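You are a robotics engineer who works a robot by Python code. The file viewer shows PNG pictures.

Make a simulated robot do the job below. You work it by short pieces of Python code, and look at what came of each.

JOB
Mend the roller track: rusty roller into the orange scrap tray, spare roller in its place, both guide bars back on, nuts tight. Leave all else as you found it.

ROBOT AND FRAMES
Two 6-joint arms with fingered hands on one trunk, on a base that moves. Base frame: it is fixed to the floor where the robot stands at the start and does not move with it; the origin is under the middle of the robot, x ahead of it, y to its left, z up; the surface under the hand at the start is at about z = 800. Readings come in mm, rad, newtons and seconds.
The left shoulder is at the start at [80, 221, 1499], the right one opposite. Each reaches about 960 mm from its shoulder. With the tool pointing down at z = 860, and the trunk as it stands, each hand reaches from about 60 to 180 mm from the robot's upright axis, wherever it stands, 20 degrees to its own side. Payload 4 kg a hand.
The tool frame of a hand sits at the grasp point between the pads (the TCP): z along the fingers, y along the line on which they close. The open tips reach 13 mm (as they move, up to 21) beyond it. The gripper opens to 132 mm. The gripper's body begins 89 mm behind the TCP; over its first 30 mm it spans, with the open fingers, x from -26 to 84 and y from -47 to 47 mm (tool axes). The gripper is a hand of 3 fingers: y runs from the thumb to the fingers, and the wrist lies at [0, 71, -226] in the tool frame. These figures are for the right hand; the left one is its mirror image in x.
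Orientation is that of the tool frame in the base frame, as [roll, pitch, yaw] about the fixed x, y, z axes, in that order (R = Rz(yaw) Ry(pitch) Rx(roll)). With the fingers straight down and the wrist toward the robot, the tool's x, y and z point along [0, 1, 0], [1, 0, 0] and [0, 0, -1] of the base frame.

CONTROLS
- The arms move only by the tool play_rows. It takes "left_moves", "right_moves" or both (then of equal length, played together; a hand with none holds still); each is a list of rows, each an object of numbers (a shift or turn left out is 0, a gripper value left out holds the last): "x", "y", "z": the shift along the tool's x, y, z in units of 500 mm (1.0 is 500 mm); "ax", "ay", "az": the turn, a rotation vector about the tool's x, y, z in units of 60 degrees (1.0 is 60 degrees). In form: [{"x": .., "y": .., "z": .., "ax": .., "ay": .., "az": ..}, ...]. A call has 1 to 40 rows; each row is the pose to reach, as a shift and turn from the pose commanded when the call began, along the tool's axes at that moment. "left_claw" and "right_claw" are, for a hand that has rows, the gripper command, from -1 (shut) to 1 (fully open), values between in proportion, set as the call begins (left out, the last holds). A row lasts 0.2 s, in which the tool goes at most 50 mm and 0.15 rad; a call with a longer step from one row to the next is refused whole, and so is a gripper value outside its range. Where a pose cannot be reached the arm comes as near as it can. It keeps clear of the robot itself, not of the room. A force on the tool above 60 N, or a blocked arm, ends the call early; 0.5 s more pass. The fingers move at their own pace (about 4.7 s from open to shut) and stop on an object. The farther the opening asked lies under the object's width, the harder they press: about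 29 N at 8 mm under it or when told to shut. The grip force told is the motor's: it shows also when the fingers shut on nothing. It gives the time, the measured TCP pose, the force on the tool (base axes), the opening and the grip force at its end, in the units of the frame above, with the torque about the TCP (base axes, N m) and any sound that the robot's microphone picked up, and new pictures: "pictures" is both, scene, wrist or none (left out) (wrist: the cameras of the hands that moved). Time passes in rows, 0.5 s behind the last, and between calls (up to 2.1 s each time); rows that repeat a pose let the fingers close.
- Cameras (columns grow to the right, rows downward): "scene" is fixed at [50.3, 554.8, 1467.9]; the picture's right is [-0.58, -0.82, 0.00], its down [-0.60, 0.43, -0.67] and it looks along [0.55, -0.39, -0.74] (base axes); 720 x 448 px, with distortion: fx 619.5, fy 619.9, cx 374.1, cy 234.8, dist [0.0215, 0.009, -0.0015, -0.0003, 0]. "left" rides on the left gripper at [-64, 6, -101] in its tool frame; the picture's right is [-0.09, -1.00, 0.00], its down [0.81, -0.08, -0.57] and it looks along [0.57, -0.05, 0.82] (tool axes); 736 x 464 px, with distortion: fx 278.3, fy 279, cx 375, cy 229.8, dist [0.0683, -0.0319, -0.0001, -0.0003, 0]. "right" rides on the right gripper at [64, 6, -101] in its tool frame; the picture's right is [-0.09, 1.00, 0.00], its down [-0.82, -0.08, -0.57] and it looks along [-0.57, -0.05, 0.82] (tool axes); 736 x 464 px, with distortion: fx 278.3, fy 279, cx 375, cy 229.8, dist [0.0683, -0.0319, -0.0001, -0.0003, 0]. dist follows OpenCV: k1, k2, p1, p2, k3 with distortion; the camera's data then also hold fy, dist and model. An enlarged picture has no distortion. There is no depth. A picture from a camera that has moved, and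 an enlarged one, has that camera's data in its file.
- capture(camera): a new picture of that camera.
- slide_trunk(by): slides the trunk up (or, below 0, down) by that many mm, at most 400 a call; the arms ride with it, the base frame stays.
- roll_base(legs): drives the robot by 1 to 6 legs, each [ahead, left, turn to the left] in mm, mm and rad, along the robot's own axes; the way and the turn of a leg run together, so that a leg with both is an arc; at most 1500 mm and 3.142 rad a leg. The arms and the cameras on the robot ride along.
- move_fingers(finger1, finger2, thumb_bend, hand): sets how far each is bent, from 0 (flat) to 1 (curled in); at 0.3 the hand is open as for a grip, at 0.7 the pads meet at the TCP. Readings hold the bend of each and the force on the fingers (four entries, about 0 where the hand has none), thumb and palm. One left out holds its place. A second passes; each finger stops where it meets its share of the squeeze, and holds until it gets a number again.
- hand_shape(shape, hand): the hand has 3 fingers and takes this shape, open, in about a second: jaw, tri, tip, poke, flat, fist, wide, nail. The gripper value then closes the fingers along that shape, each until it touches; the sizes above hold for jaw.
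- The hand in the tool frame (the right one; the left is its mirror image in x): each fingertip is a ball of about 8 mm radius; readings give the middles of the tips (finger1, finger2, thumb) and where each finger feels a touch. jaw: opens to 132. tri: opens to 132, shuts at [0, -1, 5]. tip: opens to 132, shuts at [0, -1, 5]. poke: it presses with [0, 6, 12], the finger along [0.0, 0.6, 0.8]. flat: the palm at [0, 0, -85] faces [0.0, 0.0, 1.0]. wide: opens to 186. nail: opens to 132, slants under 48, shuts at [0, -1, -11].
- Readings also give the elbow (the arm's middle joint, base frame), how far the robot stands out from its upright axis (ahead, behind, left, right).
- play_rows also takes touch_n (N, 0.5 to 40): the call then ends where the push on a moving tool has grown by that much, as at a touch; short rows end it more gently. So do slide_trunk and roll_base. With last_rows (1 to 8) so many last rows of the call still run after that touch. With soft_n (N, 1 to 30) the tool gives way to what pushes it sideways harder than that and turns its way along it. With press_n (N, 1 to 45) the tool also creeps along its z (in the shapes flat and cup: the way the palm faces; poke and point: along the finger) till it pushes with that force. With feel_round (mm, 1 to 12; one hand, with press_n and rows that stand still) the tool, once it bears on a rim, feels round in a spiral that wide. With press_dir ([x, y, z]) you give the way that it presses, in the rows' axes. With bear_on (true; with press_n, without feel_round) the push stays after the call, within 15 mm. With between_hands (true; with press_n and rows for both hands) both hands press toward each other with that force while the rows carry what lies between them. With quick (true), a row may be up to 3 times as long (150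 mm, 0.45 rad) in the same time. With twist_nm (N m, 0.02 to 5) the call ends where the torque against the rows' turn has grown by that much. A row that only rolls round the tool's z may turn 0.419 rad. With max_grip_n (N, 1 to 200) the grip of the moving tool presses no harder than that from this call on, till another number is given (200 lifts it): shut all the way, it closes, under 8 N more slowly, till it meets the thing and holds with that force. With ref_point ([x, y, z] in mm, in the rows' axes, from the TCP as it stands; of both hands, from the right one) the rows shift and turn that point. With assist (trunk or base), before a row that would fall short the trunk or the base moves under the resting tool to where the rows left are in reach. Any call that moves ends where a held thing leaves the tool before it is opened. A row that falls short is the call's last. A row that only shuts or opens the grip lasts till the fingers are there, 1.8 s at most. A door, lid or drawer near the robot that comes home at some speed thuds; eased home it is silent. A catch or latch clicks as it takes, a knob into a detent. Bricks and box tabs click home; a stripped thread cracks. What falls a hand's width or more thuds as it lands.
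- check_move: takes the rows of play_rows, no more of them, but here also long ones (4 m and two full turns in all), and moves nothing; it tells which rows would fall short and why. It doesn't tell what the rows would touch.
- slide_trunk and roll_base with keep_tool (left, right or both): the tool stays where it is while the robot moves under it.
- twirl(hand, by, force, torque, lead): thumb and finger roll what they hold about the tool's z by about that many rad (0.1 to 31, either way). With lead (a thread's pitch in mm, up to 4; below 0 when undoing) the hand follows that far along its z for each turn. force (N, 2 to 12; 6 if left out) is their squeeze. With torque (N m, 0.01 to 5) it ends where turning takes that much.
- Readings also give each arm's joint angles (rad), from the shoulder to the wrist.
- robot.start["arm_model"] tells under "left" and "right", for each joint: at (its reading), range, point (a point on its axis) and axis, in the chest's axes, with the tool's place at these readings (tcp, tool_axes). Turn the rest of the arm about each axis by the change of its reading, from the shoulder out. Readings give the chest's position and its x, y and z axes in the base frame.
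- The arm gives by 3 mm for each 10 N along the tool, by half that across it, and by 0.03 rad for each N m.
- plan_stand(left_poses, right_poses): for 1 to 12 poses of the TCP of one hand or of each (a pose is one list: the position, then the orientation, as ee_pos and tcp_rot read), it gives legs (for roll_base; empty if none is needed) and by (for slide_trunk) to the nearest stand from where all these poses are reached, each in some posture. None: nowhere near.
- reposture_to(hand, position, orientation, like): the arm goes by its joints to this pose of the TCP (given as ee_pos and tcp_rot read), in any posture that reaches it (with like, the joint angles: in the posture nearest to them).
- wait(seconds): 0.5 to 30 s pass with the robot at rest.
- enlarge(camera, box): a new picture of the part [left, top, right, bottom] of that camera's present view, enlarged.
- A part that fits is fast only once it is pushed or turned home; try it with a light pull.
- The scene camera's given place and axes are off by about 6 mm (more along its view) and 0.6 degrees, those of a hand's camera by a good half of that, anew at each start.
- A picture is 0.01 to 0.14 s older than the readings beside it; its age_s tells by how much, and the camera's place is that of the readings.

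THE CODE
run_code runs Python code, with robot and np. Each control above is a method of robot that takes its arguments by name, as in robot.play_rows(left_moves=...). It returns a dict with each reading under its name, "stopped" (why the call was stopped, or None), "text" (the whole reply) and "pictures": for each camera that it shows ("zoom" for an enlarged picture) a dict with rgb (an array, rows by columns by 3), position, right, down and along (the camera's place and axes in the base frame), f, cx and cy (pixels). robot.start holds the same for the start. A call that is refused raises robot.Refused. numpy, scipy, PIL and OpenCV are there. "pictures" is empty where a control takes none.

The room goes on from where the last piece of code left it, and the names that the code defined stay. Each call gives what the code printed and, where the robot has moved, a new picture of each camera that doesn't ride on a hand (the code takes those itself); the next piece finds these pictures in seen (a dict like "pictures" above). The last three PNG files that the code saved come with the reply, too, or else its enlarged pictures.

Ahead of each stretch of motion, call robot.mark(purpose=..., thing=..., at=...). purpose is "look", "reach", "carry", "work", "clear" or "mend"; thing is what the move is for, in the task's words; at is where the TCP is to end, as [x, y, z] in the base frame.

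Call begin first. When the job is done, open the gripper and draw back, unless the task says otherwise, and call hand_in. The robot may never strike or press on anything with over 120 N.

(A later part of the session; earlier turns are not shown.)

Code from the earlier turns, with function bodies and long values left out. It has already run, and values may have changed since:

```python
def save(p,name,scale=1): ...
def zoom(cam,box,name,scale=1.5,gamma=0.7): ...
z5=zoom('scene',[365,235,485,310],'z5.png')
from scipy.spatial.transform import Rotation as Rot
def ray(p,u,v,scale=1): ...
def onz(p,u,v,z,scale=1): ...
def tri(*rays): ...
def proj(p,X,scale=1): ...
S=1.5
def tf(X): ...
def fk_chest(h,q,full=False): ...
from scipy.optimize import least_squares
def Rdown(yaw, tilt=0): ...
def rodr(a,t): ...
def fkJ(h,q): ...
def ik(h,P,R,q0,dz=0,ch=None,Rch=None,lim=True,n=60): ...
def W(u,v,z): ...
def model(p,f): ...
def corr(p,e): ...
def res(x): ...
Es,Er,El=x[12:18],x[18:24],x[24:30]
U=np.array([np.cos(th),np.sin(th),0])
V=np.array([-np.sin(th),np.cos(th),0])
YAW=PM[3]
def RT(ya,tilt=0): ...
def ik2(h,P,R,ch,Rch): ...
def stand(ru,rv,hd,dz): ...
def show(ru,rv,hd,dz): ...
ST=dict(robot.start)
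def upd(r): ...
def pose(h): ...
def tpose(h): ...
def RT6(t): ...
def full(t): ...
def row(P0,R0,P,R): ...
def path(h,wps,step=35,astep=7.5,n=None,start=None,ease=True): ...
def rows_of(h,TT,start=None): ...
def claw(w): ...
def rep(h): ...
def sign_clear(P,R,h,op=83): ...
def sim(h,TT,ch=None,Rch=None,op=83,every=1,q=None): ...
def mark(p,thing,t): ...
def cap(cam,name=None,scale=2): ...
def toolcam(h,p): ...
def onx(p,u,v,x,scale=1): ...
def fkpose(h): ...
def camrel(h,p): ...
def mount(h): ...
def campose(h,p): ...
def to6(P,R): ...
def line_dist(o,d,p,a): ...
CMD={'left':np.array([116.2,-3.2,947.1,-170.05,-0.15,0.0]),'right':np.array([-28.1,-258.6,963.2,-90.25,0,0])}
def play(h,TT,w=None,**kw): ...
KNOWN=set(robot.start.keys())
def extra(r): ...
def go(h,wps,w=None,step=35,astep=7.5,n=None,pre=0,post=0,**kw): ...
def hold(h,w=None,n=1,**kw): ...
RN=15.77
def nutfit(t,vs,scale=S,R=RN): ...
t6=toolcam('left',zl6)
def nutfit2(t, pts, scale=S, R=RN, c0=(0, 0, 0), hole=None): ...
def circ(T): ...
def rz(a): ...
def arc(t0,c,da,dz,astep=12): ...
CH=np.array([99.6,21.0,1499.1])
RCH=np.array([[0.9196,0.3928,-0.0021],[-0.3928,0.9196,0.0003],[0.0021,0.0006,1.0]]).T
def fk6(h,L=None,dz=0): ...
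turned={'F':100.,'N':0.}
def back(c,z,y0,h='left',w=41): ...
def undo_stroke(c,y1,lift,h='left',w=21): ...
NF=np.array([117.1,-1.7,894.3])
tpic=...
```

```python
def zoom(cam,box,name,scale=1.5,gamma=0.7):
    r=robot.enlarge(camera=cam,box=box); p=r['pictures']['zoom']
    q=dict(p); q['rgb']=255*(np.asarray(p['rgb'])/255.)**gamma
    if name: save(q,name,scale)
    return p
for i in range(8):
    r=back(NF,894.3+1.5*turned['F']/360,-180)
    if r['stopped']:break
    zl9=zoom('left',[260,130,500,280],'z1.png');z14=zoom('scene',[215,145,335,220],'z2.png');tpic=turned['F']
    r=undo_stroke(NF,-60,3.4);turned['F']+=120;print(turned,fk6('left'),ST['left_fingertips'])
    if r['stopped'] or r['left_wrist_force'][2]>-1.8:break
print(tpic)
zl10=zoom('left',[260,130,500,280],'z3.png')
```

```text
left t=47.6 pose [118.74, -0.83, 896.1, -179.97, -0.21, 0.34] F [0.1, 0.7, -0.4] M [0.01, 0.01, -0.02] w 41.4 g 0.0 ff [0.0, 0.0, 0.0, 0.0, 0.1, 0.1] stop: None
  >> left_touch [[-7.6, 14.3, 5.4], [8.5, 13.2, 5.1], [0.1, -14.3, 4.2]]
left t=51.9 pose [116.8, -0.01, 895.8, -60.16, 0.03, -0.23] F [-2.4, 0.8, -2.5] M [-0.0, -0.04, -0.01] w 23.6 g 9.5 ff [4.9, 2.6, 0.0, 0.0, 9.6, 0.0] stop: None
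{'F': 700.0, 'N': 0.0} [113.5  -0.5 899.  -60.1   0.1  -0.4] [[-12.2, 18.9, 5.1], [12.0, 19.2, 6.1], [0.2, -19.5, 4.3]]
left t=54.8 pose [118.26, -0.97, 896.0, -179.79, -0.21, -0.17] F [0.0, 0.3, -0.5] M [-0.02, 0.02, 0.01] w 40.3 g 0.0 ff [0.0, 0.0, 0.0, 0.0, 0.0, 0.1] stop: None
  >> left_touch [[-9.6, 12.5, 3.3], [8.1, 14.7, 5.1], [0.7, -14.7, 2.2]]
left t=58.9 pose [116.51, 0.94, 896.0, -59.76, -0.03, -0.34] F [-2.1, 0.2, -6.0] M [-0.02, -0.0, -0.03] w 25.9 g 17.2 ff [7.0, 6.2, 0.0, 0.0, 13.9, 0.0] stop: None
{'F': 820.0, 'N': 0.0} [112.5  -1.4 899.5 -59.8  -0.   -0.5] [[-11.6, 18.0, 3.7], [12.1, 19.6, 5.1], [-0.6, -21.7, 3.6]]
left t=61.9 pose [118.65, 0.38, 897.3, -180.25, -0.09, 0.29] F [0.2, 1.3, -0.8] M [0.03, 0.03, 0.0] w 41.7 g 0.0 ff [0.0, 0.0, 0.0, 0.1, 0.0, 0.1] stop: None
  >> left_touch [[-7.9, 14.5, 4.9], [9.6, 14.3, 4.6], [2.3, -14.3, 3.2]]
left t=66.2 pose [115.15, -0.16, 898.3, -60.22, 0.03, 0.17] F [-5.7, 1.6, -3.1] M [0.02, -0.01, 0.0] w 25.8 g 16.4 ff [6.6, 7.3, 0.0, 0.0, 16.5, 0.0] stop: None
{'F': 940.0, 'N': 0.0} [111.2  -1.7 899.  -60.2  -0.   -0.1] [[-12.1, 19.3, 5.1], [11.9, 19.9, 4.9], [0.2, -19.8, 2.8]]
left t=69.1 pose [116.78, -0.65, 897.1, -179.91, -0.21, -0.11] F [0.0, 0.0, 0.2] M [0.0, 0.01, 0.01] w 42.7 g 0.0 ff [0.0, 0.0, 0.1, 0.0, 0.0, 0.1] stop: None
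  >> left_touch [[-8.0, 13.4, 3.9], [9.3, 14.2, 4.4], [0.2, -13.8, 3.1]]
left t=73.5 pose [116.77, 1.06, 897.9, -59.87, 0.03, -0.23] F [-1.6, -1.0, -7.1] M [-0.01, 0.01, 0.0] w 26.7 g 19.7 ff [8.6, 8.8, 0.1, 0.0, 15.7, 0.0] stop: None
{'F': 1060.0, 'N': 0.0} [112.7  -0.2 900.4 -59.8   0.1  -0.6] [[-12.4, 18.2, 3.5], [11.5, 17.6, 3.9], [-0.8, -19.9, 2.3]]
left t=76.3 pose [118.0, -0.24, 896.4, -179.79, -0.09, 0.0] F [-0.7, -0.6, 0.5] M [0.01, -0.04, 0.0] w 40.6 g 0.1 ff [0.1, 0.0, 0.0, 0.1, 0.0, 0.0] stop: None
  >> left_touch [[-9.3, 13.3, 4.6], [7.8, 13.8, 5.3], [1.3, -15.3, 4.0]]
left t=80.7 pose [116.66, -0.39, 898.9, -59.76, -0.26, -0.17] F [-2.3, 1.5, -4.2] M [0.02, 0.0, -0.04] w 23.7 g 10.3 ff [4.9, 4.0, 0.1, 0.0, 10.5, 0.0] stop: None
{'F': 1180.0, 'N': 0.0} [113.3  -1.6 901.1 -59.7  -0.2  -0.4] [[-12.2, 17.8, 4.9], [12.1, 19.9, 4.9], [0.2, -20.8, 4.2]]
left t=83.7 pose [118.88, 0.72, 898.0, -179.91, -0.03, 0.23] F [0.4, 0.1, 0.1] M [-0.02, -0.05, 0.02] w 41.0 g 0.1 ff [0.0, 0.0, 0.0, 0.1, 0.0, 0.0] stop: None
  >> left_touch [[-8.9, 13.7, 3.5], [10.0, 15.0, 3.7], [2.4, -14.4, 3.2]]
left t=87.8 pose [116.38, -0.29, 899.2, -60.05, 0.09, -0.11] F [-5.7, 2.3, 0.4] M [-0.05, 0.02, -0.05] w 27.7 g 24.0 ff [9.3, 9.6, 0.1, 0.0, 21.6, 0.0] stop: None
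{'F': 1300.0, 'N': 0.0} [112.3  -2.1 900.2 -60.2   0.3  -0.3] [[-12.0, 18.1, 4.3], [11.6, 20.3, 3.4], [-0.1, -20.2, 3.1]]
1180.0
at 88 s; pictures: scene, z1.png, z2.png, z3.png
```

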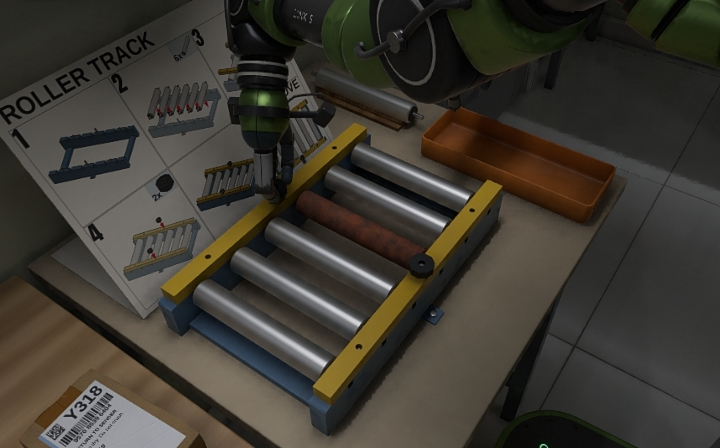

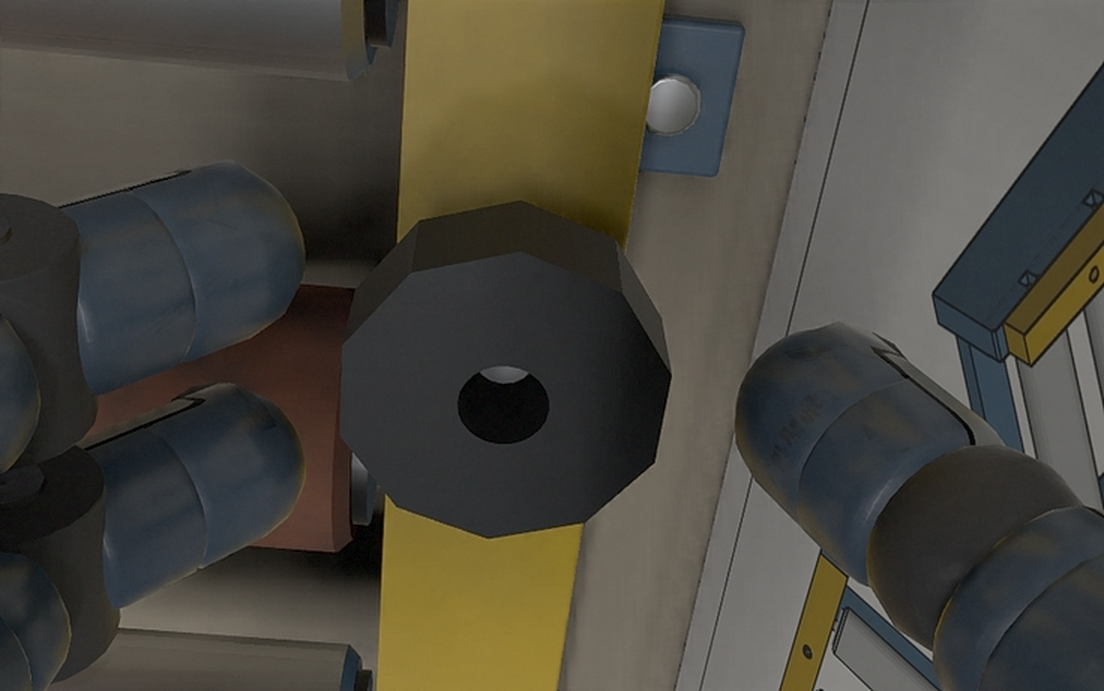

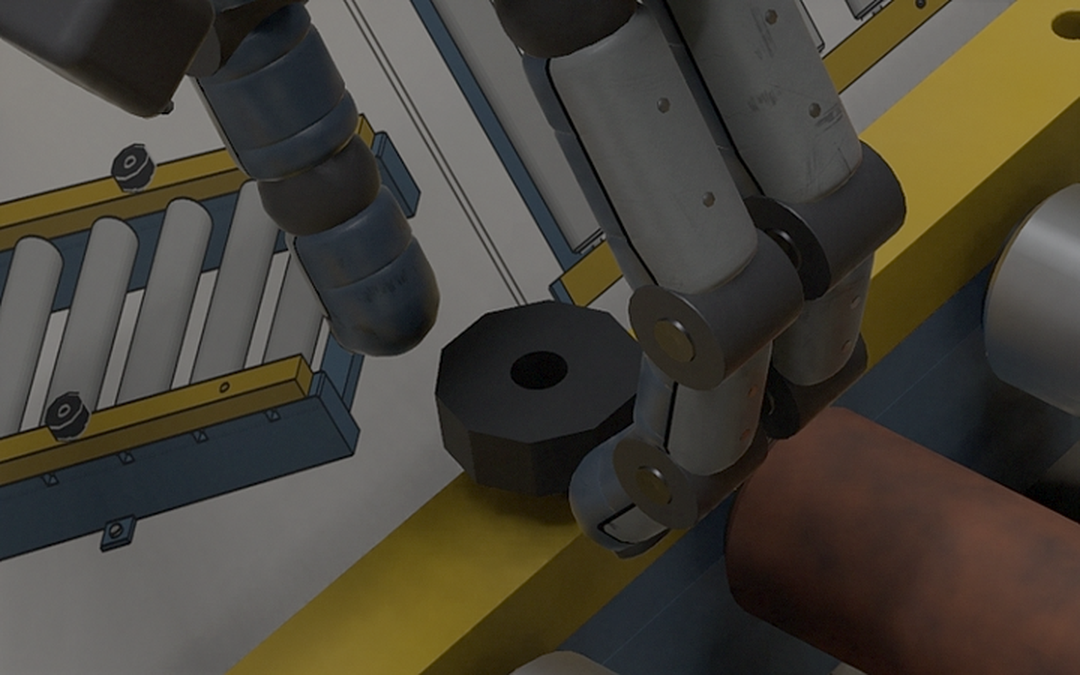

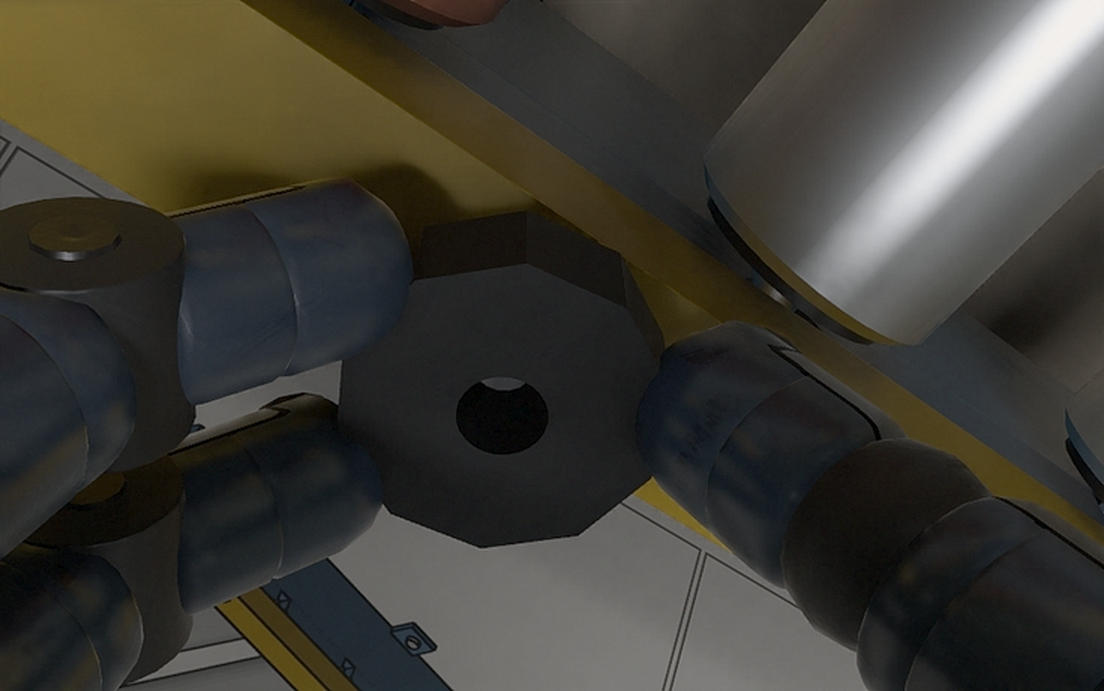

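```python
t=CMD['left'].copy();t[2]+=3;t[0]-=0.5
play('left',[t]);print(fk6('left'))
zl10=zoom('left',[260,130,500,280],'z3.png')
print(proj(corr(z14,Es),[W(117,0,897),W(117,0,902)],S))
```

```text
>> left_touch [[-7.0, 13.7, 3.9], [9.6, 15.2, 3.8], [1.2, -14.2, 2.6]]
left t=88.3 pose [115.32, -0.0, 898.0, -60.1, -0.03, 0.23] F [-3.4, 0.9, -4.9] M [-0.01, 0.05, -0.05] w 27.7 g 23.9 ff [9.2, 10.2, 0.0, 0.0, 19.9, 0.0] stop: None
[110.8  -0.9 901.6 -60.1  -0.    0.1]
[[541.1 387.1]
 [537.3 362.5]]
at 88 s; pictures: scene, z3.png
```

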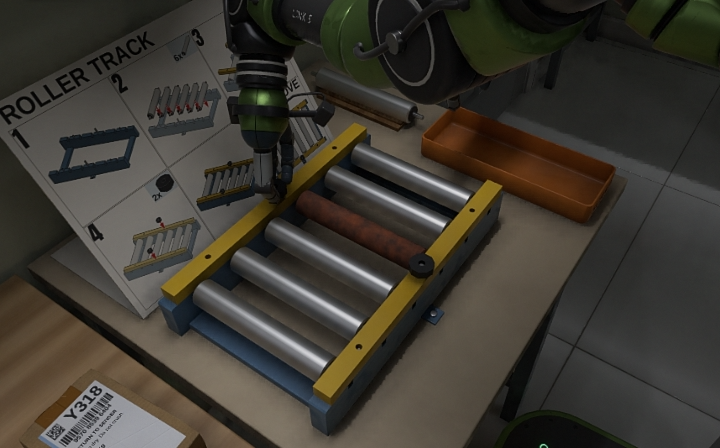

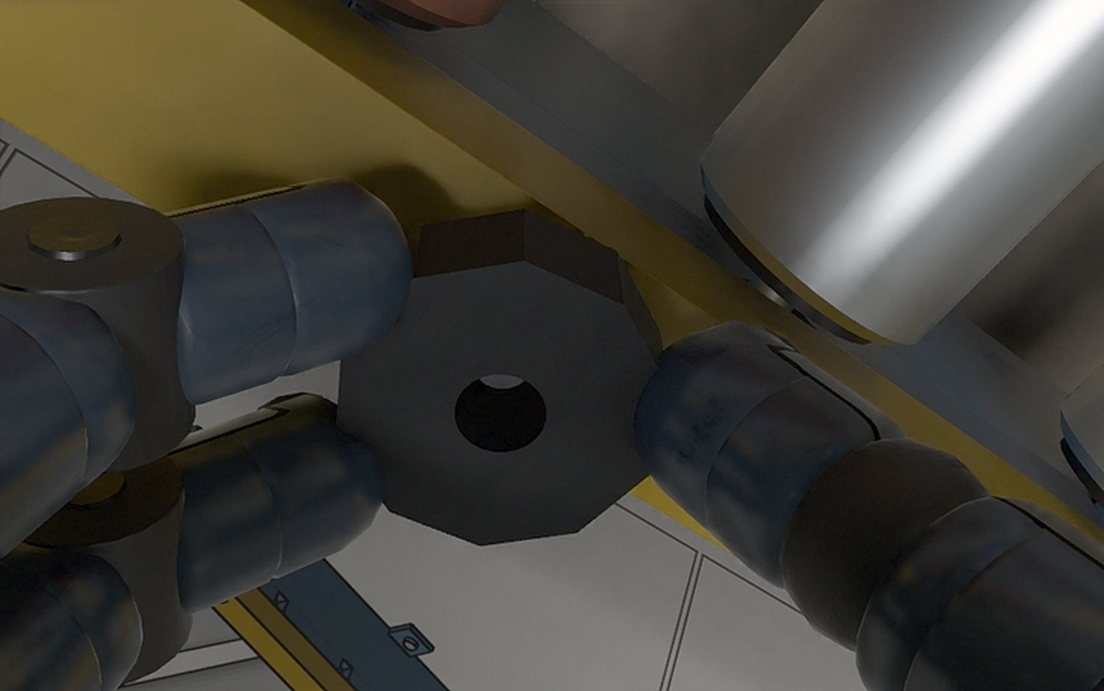

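```python
PITCH=1.25
def undo_stroke(c,y1,lift,h='left',w=19.5):
    t0=CMD[h].copy();A=arc(t0,c,y1-t0[3],0,13)
    for t in A:t[2]+=1.2
    A[-1][2]=t0[2]+lift
    return play(h,[t0]*3+A,w=w)
def rep(h):
    F=np.array(ST[h+'_wrist_force']);M=np.array(ST[h+'_torque'])
    print(h,'t=%.1f'%ST['clock'],'pose',np.round(tpose(h),1).tolist(),'F',np.round([F@U,F@V,F[2]],1).tolist(),'M',np.round([M@U,M@V,M[2]],2).tolist(),'w',ST[h+'_gripper_width'],'g',ST[h+'_gripper_force'],'fk',fk6(h,dz=DZ).round(1).tolist())
DZ=0;KNOWN|={'left_touch','right_touch'}
NF=np.array([116.9,-1.6,894.3])
for i in range(8):
    r=back(NF,894.3+PITCH*turned['F']/360,-182)
    if r['stopped']:break
    zl9=zoom('left',[260,130,500,280],'z1.png');z14=zoom('scene',[215,145,335,220],'z2.png');tpic=turned['F']
    r=undo_stroke(NF,-56,4.8);turned['F']+=126
    if r['stopped'] or r['left_wrist_force'][2]>-1.8:break
print(tpic,turned)
zl10=zoom('left',[260,130,500,280],'z3.png')
```

```text
left t=91.3 pose [117.8, -0.4, 897.8, -182.0, -0.3, 0.0] F [-0.8, -0.5, -0.1] M [-0.02, 0.02, -0.01] w 40.4 g 0.0 fk [113.2, -1.2, 900.0, -182.1, -0.2, 0.0]
left t=95.6 pose [116.6, -0.4, 898.4, -55.9, -0.0, 0.0] F [-2.2, -2.1, -8.7] M [-0.01, -0.02, -0.03] w 25.3 g 20.4 fk [111.9, -1.7, 902.2, -56.0, 0.1, -0.2]
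left t=98.5 pose [118.9, -1.1, 898.1, -182.1, -0.4, 0.0] F [-1.1, -0.6, 0.9] M [-0.0, -0.03, 0.02] w 42.2 g 0.0 fk [114.5, -2.0, 900.5, -182.1, -0.6, 0.1]
left t=102.3 pose [117.8, 0.5, 902.9, -56.1, 0.0, 0.0] F [-2.6, -0.4, -0.1] M [0.01, 0.04, 0.01] w 27.0 g 26.6 fk [113.8, -0.9, 904.6, -56.1, 0.1, -0.2]
1426.0 {'F': 1552.0, 'N': 0.0}
at 102 s; pictures: scene, z1.png, z2.png, z3.png
```

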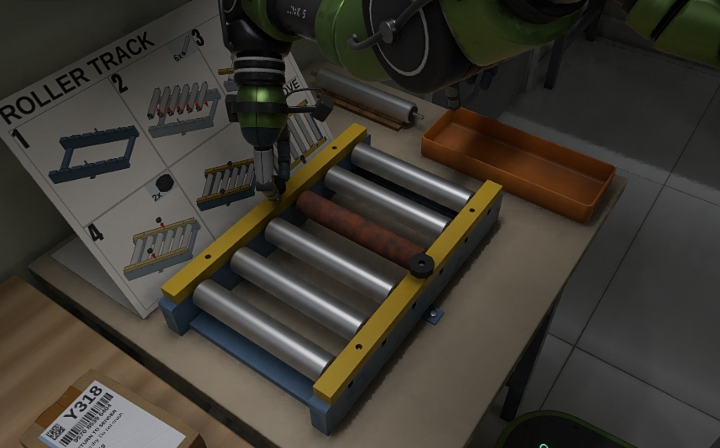

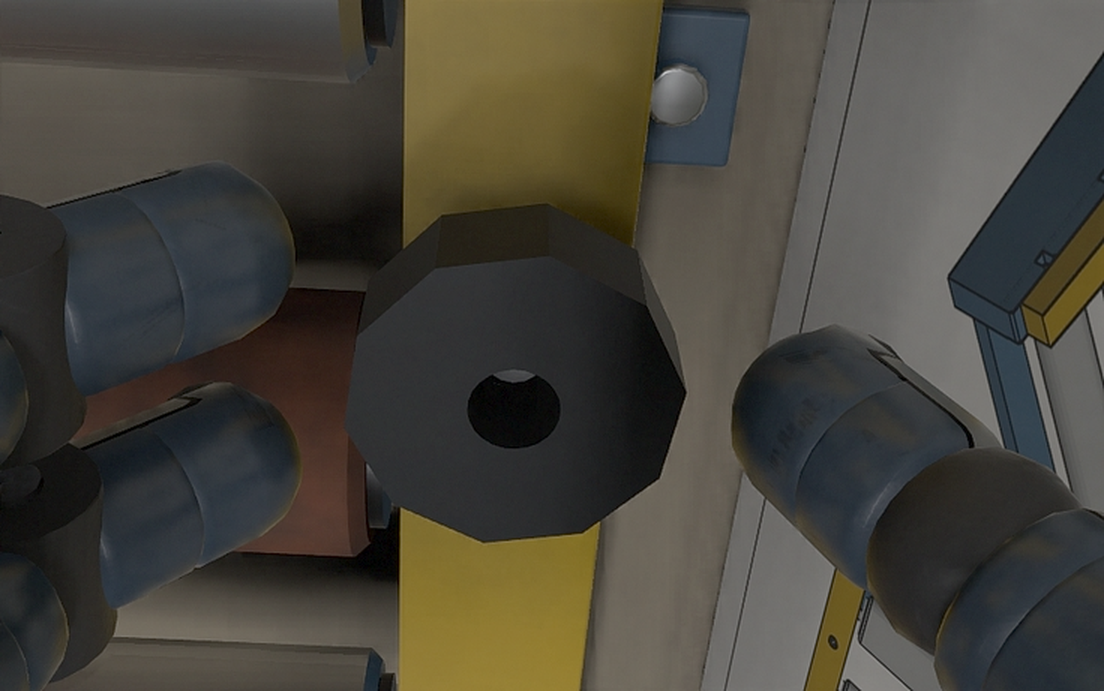

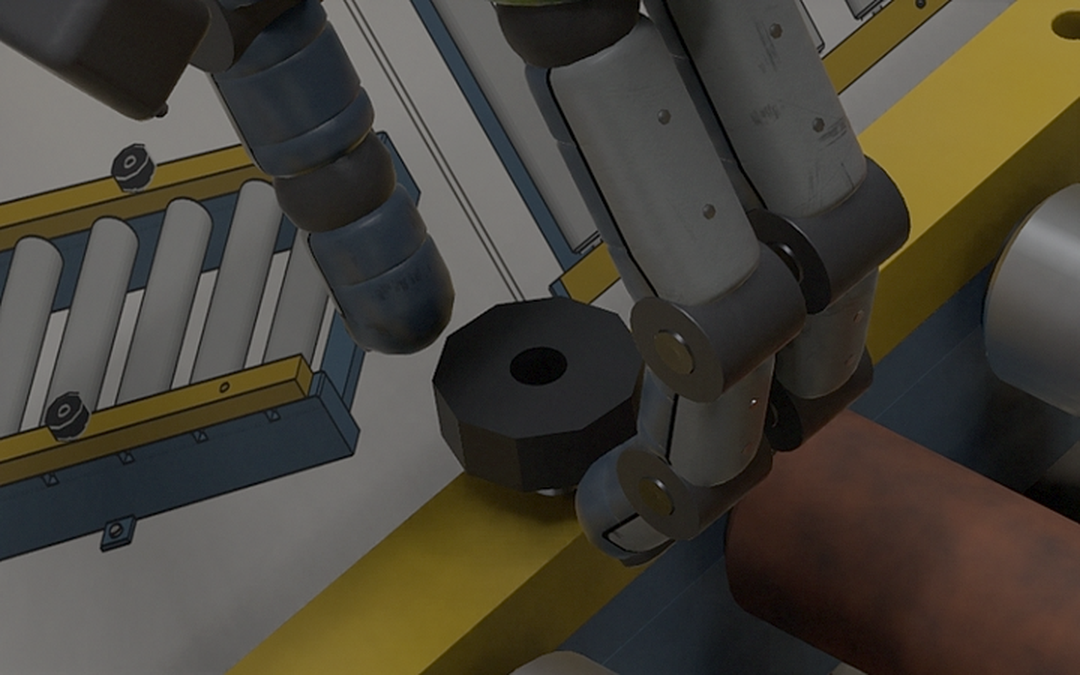

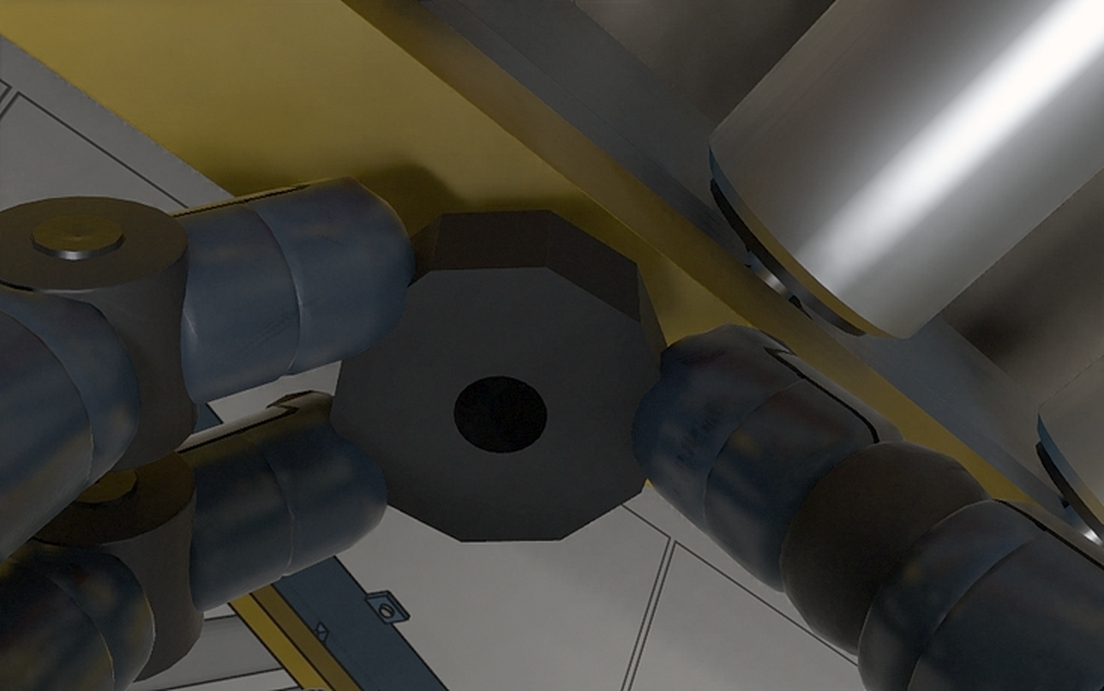

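```python
t10=toolcam('left',zl10)
print(nutfit2(t10,[(439,269),(548,267),(639,317),(644,491),(562,540),(460,541),(332,414)],hole=(500.5,414.5)),ST['left_fingertips'])
t=CMD['left'].copy();t[2]+=14;t[0]-=0.3
mark('carry','far nut',[-240,150,822])
go('left',[t],step=5,touch_n=8)
zl11=zoom('left',[260,100,500,280],'z1.png');z15=zoom('scene',[215,145,335,220],'z2.png')
```

```text
([1.02, 2.41, -0.73, 10.32], 2.41) [[-12.7, 18.3, 4.3], [12.2, 18.9, 5.1], [-0.2, -19.7, 1.7]]
left t=103.8 pose [117.6, -0.7, 917.2, -56.0, -0.1, 0.1] F [-0.3, -0.3, 0.2] M [0.03, -0.01, 0.01] w 26.7 g 26.1 fk [114.4, -2.8, 918.6, -56.2, 0.1, -0.1]
at 104 s; pictures: scene, z1.png, z2.png
```

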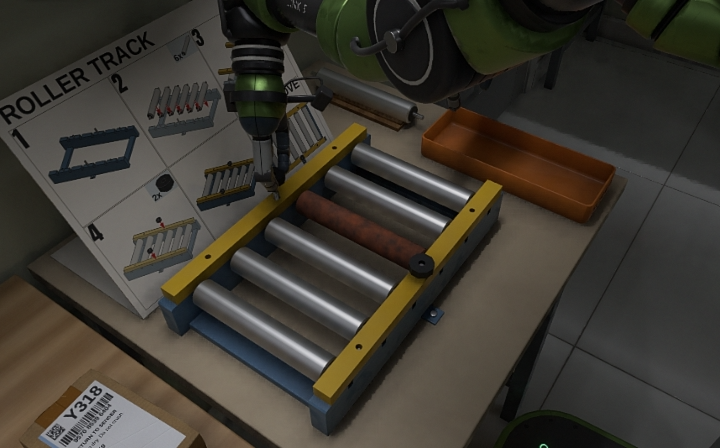

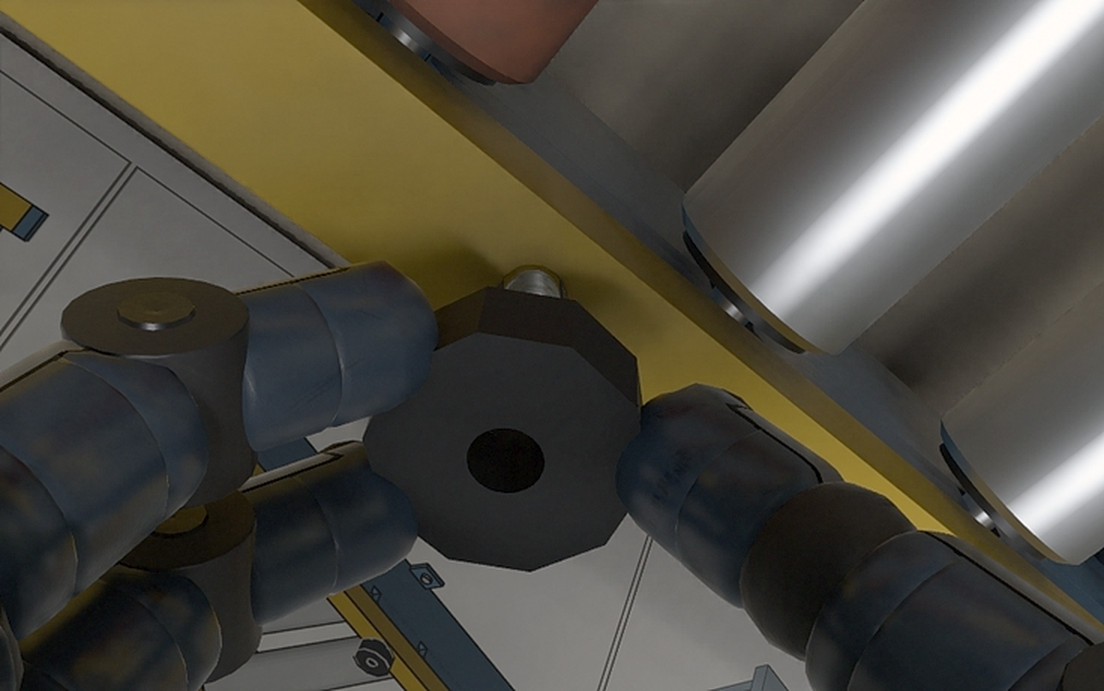

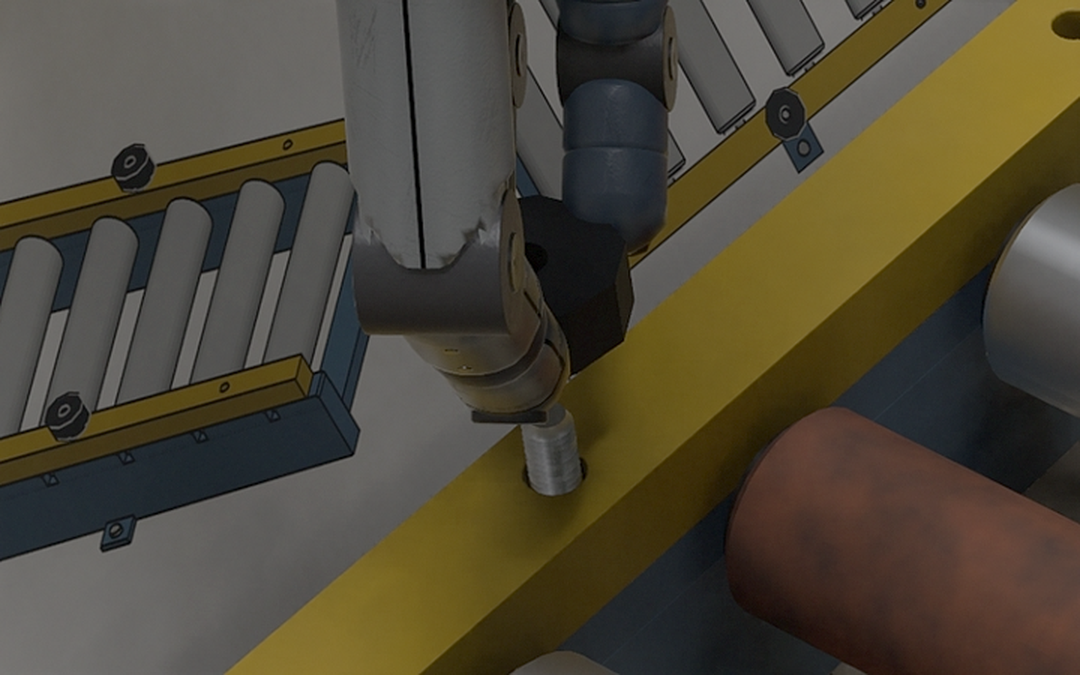

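```python
def nutfit6(t,top,low=(),hole=None,scale=S,c0=(0,0,0),H=11.0):
    sg=np.sign(t['along'][2])
    def pts(x,dz):
        a=np.radians(x[3]+36*np.arange(10));Rm=Rot.from_rotvec(np.radians([x[4],x[5],0])).as_matrix()
        return x[:3]+np.c_[RN*np.cos(a),RN*np.sin(a),np.full(10,dz*sg)]@Rm.T
    def f(x):
        r=[]
        for P_,dz in ((top,0),(low,H)):
            uv=proj(t,pts(x,dz),scale);r+=[uv[np.argmin(np.linalg.norm(uv-p,axis=1))]-p for p in np.array(P_,float)]
        r.append(proj(t,x[:3],scale)[0]-hole);return np.concatenate(r)
    c0=onz(t,*hole,c0[2],scale)
    s=min((least_squares(f,[*c0,a,0,0]) for a in (-12,0,12)),key=lambda s:s.cost);return s.x.round(2).tolist(),round(float(np.sqrt(np.mean(s.fun**2))),2)
for H in (10,11,12): print(H,nutfit6(t6,[(546,267),(646,305),(696,385),(681,472),(610,534),(514,550),(423,518),(367,447),(371,358),(440,287)],[(545,214),(640,252),(443,235),(379,304)],(529.5,418),H=H))
print(nutfit6(toolcam('left',zl11),[(480,332),(570,346),(606,543),(530,572),(445,559),(363,435)],[(486,286),(572,299),(637,355)],(505.5,460.5)))
PF=np.array([-180,115,823.])
TT=path('left',[[60,25,922,-85],[-110,95,915,-112],[-177,115,895,-112],[-180,115,832,-112]],start=CMD['left'])
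q=sim('left',TT,op=35)
print(robot.check_move(left_moves=rows_of('left',TT,CMD['left']))['text'])
for ya in range(-210,-70,10): sim('left',[[-117,-1,899,ya]],op=40,q=ik2('left',W(-117,0,899),RT(ya),CH,RCH)[0])
```

```text
10 ([1.58, -0.13, -0.21, 0.19, -0.03, -0.2], 1.28)
11 ([2.08, -0.18, 0.46, 0.24, -0.19, 0.83], 1.06)
12 ([2.56, -0.22, 1.12, 0.29, -0.29, 2.01], 1.73)
([0.64, 3.03, -1.69, 21.14, 3.03, -0.58], 1.55)
0 [113.1   0.3 918.9 -59.6   0.    0. ] e=0 [-0.4, 0.69, 0.72, -0.46, -1.95, -0.74] sign 65
1 [103.4   5.2 920.2 -66.7   0.    0. ] e=0 [-0.41, 0.61, 0.87, -0.52, -1.95, -0.89] sign 76
2 [ 89.9  11.5 921.3 -73.8   0.    0. ] e=0 [-0.42, 0.53, 1.01, -0.58, -1.94, -1.03] sign 90
3 [ 72.3  19.5 921.9 -80.9   0.    0. ] e=0 [-0.42, 0.43, 1.16, -0.63, -1.92, -1.17] sign 109
4 [ 49.6  29.7 921.9 -88.    0.    0. ] e=0 [-0.43, 0.33, 1.31, -0.67, -1.89, -1.3] sign 131
5 [ 20.9  42.4 921.4 -95.1   0.    0. ] e=0 [-0.43, 0.22, 1.47, -0.69, -1.85, -1.42] sign 158
6 [  -9.5   55.6  920.5 -101.3    0.     0. ] e=0 [-0.43, 0.11, 1.61, -0.71, -1.8, -1.53] sign 186
7 [ -40.2   68.4  919.3 -106.3    0.     0. ] e=0 [-0.44, 0.0, 1.73, -0.71, -1.76, -1.6] sign 213
8 [ -71.    80.7  917.7 -110.     0.     0. ] e=0 [-0.44, -0.1, 1.83, -0.71, -1.72, -1.65] sign 239
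9 [-102.    92.3  915.6 -111.9    0.     0. ] e=0 [-0.44, -0.19, 1.92, -0.7, -1.69, -1.67] sign 266
10 [-133.4  102.5  912.  -112.     0.     0. ] e=0 [-0.45, -0.28, 1.98, -0.7, -1.68, -1.65] sign 294
11 [-164.3  111.7  904.2 -112.     0.     0. ] e=0 [-0.46, -0.37, 2.03, -0.7, -1.65, -1.61] sign 317
12 [-178.8  115.   878.5 -112.     0.     0. ] e=0 [-0.47, -0.4, 1.98, -0.7, -1.6, -1.54] sign 317
13 [-179.9  115.   845.3 -112.     0.     0. ] e=0 [-0.48, -0.39, 1.87, -0.7, -1.53, -1.48] sign 302
14 [-180.  115.  832. -112.    0.    0.] e=0 [-0.48, -0.38, 1.83, -0.7, -1.5, -1.46] sign 296
every row is in reach
left fingertips at the last pose, as now bent (base frame): [[301.0, 291.0, 826.0], [325.0, 289.0, 825.0], [315.0, 327.0, 828.0]]
0 [-117.   -1.  899. -210.    0.    0.] e=6 [-0.49, -0.32, 1.98, 0.07, -0.96, 3.0] sign 258
0 [-117.   -1.  899. -200.    0.    0.] e=0 [-0.53, -0.32, 1.98, -0.1, -0.96, -2.98] sign 256
0 [-117.   -1.  899. -190.    0.    0.] e=0 [-0.58, -0.31, 1.97, -0.26, -1.01, -2.73] sign 255
0 [-117.   -1.  899. -180.    0.    0.] e=0 [-0.62, -0.3, 1.96, -0.4, -1.08, -2.49] sign 254
0 [-117.   -1.  899. -170.    0.    0.] e=0 [-0.65, -0.28, 1.94, -0.51, -1.18, -2.29] sign 255
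0 [-117.   -1.  899. -160.    0.    0.] e=0 [-0.68, -0.25, 1.92, -0.59, -1.29, -2.11] sign 256
0 [-117.   -1.  899. -150.    0.    0.] e=0 [-0.7, -0.22, 1.9, -0.64, -1.4, -1.95] sign 258
0 [-117.   -1.  899. -140.    0.    0.] e=0 [-0.71, -0.19, 1.87, -0.68, -1.52, -1.8] sign 261
0 [-117.   -1.  899. -130.    0.    0.] e=0 [-0.72, -0.16, 1.84, -0.7, -1.63, -1.67] sign 265
0 [-117.   -1.  899. -120.    0.    0.] e=0 [-0.72, -0.13, 1.81, -0.7, -1.75, -1.54] sign 269
0 [-117.   -1.  899. -110.    0.    0.] e=0 [-0.71, -0.1, 1.78, -0.69, -1.85, -1.41] sign 272
0 [-117.   -1.  899. -100.    0.    0.] e=0 [-0.7, -0.07, 1.75, -0.66, -1.95, -1.27] sign 269
0 [-117.   -1.  899.  -90.    0.    0.] e=12 [-0.68, -0.04, 1.72, -0.62, -2.01, -1.14] sign 268
0 [-117.   -1.  899.  -80.    0.    0.] e=39 [-0.66, -0.01, 1.7, -0.57, -2.01, -0.99] sign 267
at 104 s; pictures: scene
```

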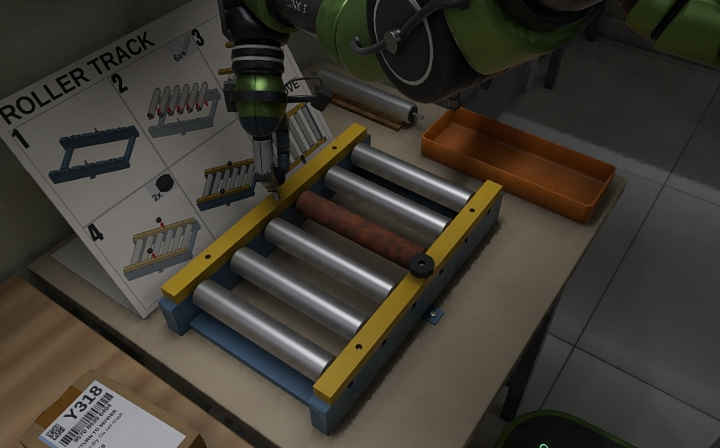

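```python
mark('carry','far nut',[-180,115,821])
play('left',TT)
r=go('left',[[-180,115,815,-112]],step=2.5,ease=False,touch_n=2.5)
print(r['text'][:300])
zl12=zoom('left',[260,100,500,280],'z1.png');z16=zoom('scene',[380,320,540,420],'z2.png')
```

```text
left t=107.3 pose [-179.8, 119.1, 830.7, -111.8, 0.0, -0.1] F [0.3, 0.4, 0.2] M [-0.0, 0.02, -0.01] w 26.7 g 25.4 fk [-183.2, 117.5, 831.4, -111.8, -0.1, -0.3]
STOPPED stopped in row 8 (left hand): the force on the tool changed by as much as was asked; the commanded pose now lies on the row's line, as far along as the tool got
  >> stopped in row 8 (left hand) the force on the tool changed by as much as was asked; the commanded pose now lies on the row's line, as far along as the tool got
left t=109.4 pose [-178.6, 116.8, 818.4, -111.8, 0.0, -0.1] F [-0.2, 0.1, -0.7] M [0.03, -0.04, 0.02] w 27.0 g 26.7 fk [-182.7, 116.0, 819.5, -111.8, -0.1, -0.2]
clock: 109.4
left_ee_pos: [314.1, 308.6, 818.4]
left_tcp_rot: [3.141, -0.002, -0.03]
left_wrist_force: [-0.2, 0.0, -0.7]
left_torque: [0.04, -0.03, 0.02]
left_gripper_width: 27.0
left_gripper_force: 26.7
left_shape: jaw
left_bend: [0.65, 0.64, 0.62]
left_finger forces: [13.7, 15.1, 0.0, 0.0, 23.2, 0
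at 109 s; pictures: scene, z1.png, z2.png
```

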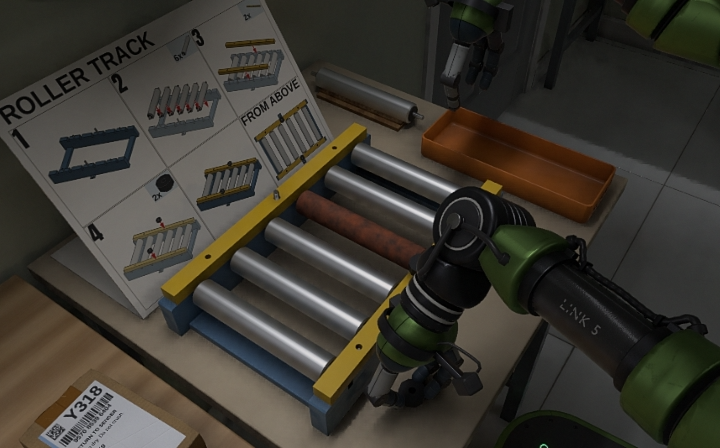

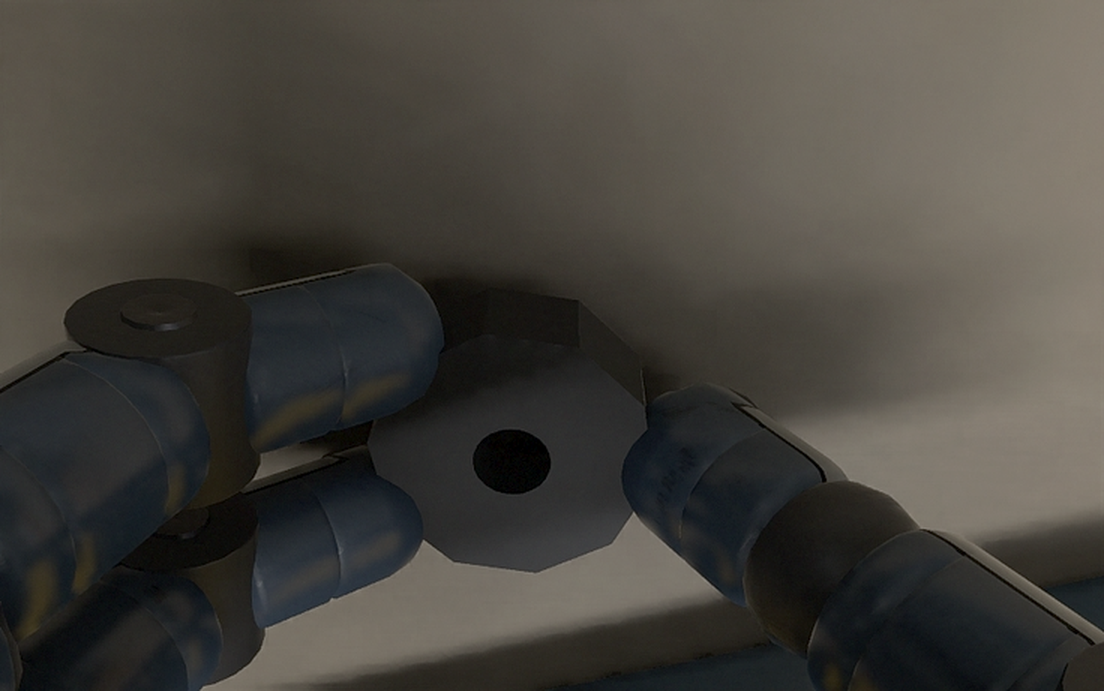

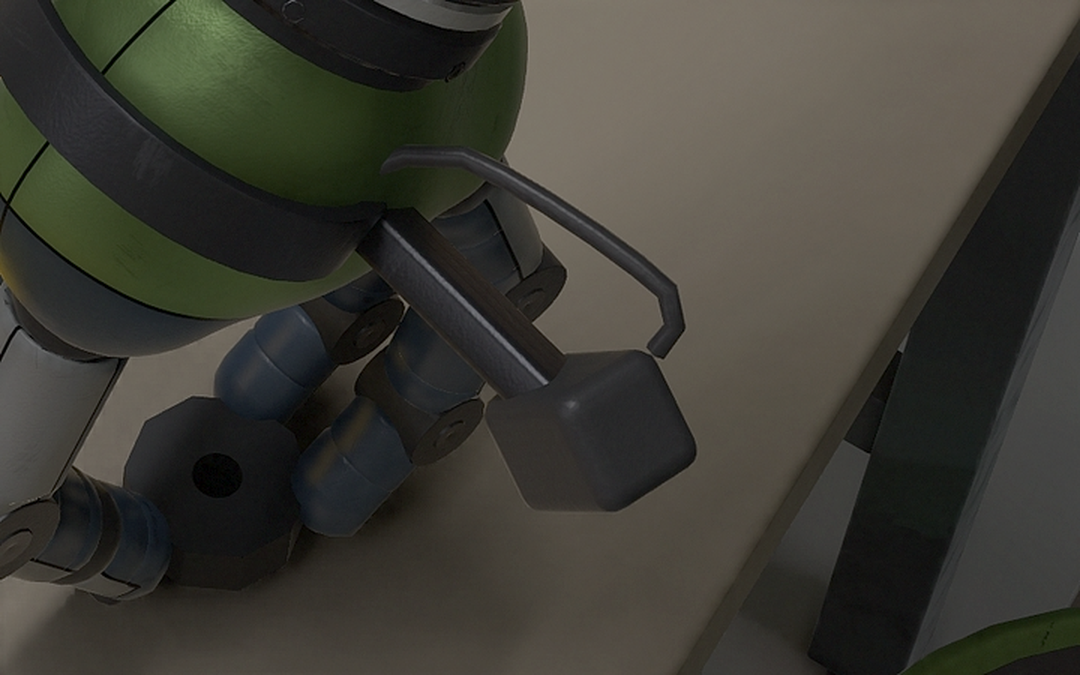

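```python
CMD['left']=np.array([-180,115,819.7,-112,0,0]);PF=CMD['left'].copy()
print(nutfit(corr(z5,Es),[(468,168),(540,166),(601,197),(629,250),(613,303),(557,337),(481,339),(418,308),(391,254),(410,201)]))
c,a,_=nutfit(corr(z5,Es),[(468,168),(540,166),(601,197),(629,250),(613,303),(557,337),(481,339),(418,308),(391,254),(410,201)])
va=(a-YAW+18)%36-18;print(tf(c),va)
NN=np.array([-117.,-2.0,894.3]);y0=-196 if abs(va)<6 else -190
mark('reach','near nut',NN)
TT=path('left',[[-180,115,842,-113],[-176,90,900,-135],[-135,15,925,-175],[-117,-2,918,y0+3],[*NN,y0]],start=CMD['left'],step=28,astep=8.2)
print(TT)
play('left',[CMD['left']]*3+list(TT),w=45)
zl13=zoom('left',[260,130,500,280],'z1.png');z17=zoom('scene',[365,235,485,310],'z2.png');z18=zoom('scene',[350,355,470,430],'z3.png')
```

```text
(array([405.4, 226.3, 907.3]), np.float64(-15.99857531015667), np.float64(0.13609639830645898))
[-121.1    8.2  907.3] -0.06356186024423494
[[-180.   115.   833.4 -112.4    0.     0. ]
 [-179.6  112.2  860.6 -116.5    0.     0. ]
 [-178.3  103.3  882.4 -124.5    0.     0. ]
 [-176.7   93.3  896.9 -132.5    0.     0. ]
 [-173.3   81.2  905.7 -140.6    0.     0. ]
 [-166.4   65.4  913.1 -148.6    0.     0. ]
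 [-157.1   48.1  918.9 -156.6    0.     0. ]
 [-146.9   31.5  923.  -164.7    0.     0. ]
 [-137.4   18.   924.9 -172.7    0.     0. ]
 [-128.6    8.3  924.4 -180.8    0.     0. ]
 [-119.7    0.2  921.6 -188.8    0.     0. ]
 [-117.    -2.   905.3 -195.2    0.     0. ]
 [-117.    -2.   894.3 -196.     0.     0. ]]
left t=114.0 pose [-117.9, -3.1, 895.6, -196.0, 0.2, 0.1] F [0.5, 0.2, -0.2] M [-0.05, -0.02, 0.0] w 44.4 g 0.0 fk [-120.4, -2.0, 895.2, -196.0, 0.2, 0.3]
at 114 s; pictures: scene, z1.png, z2.png, z3.png
```

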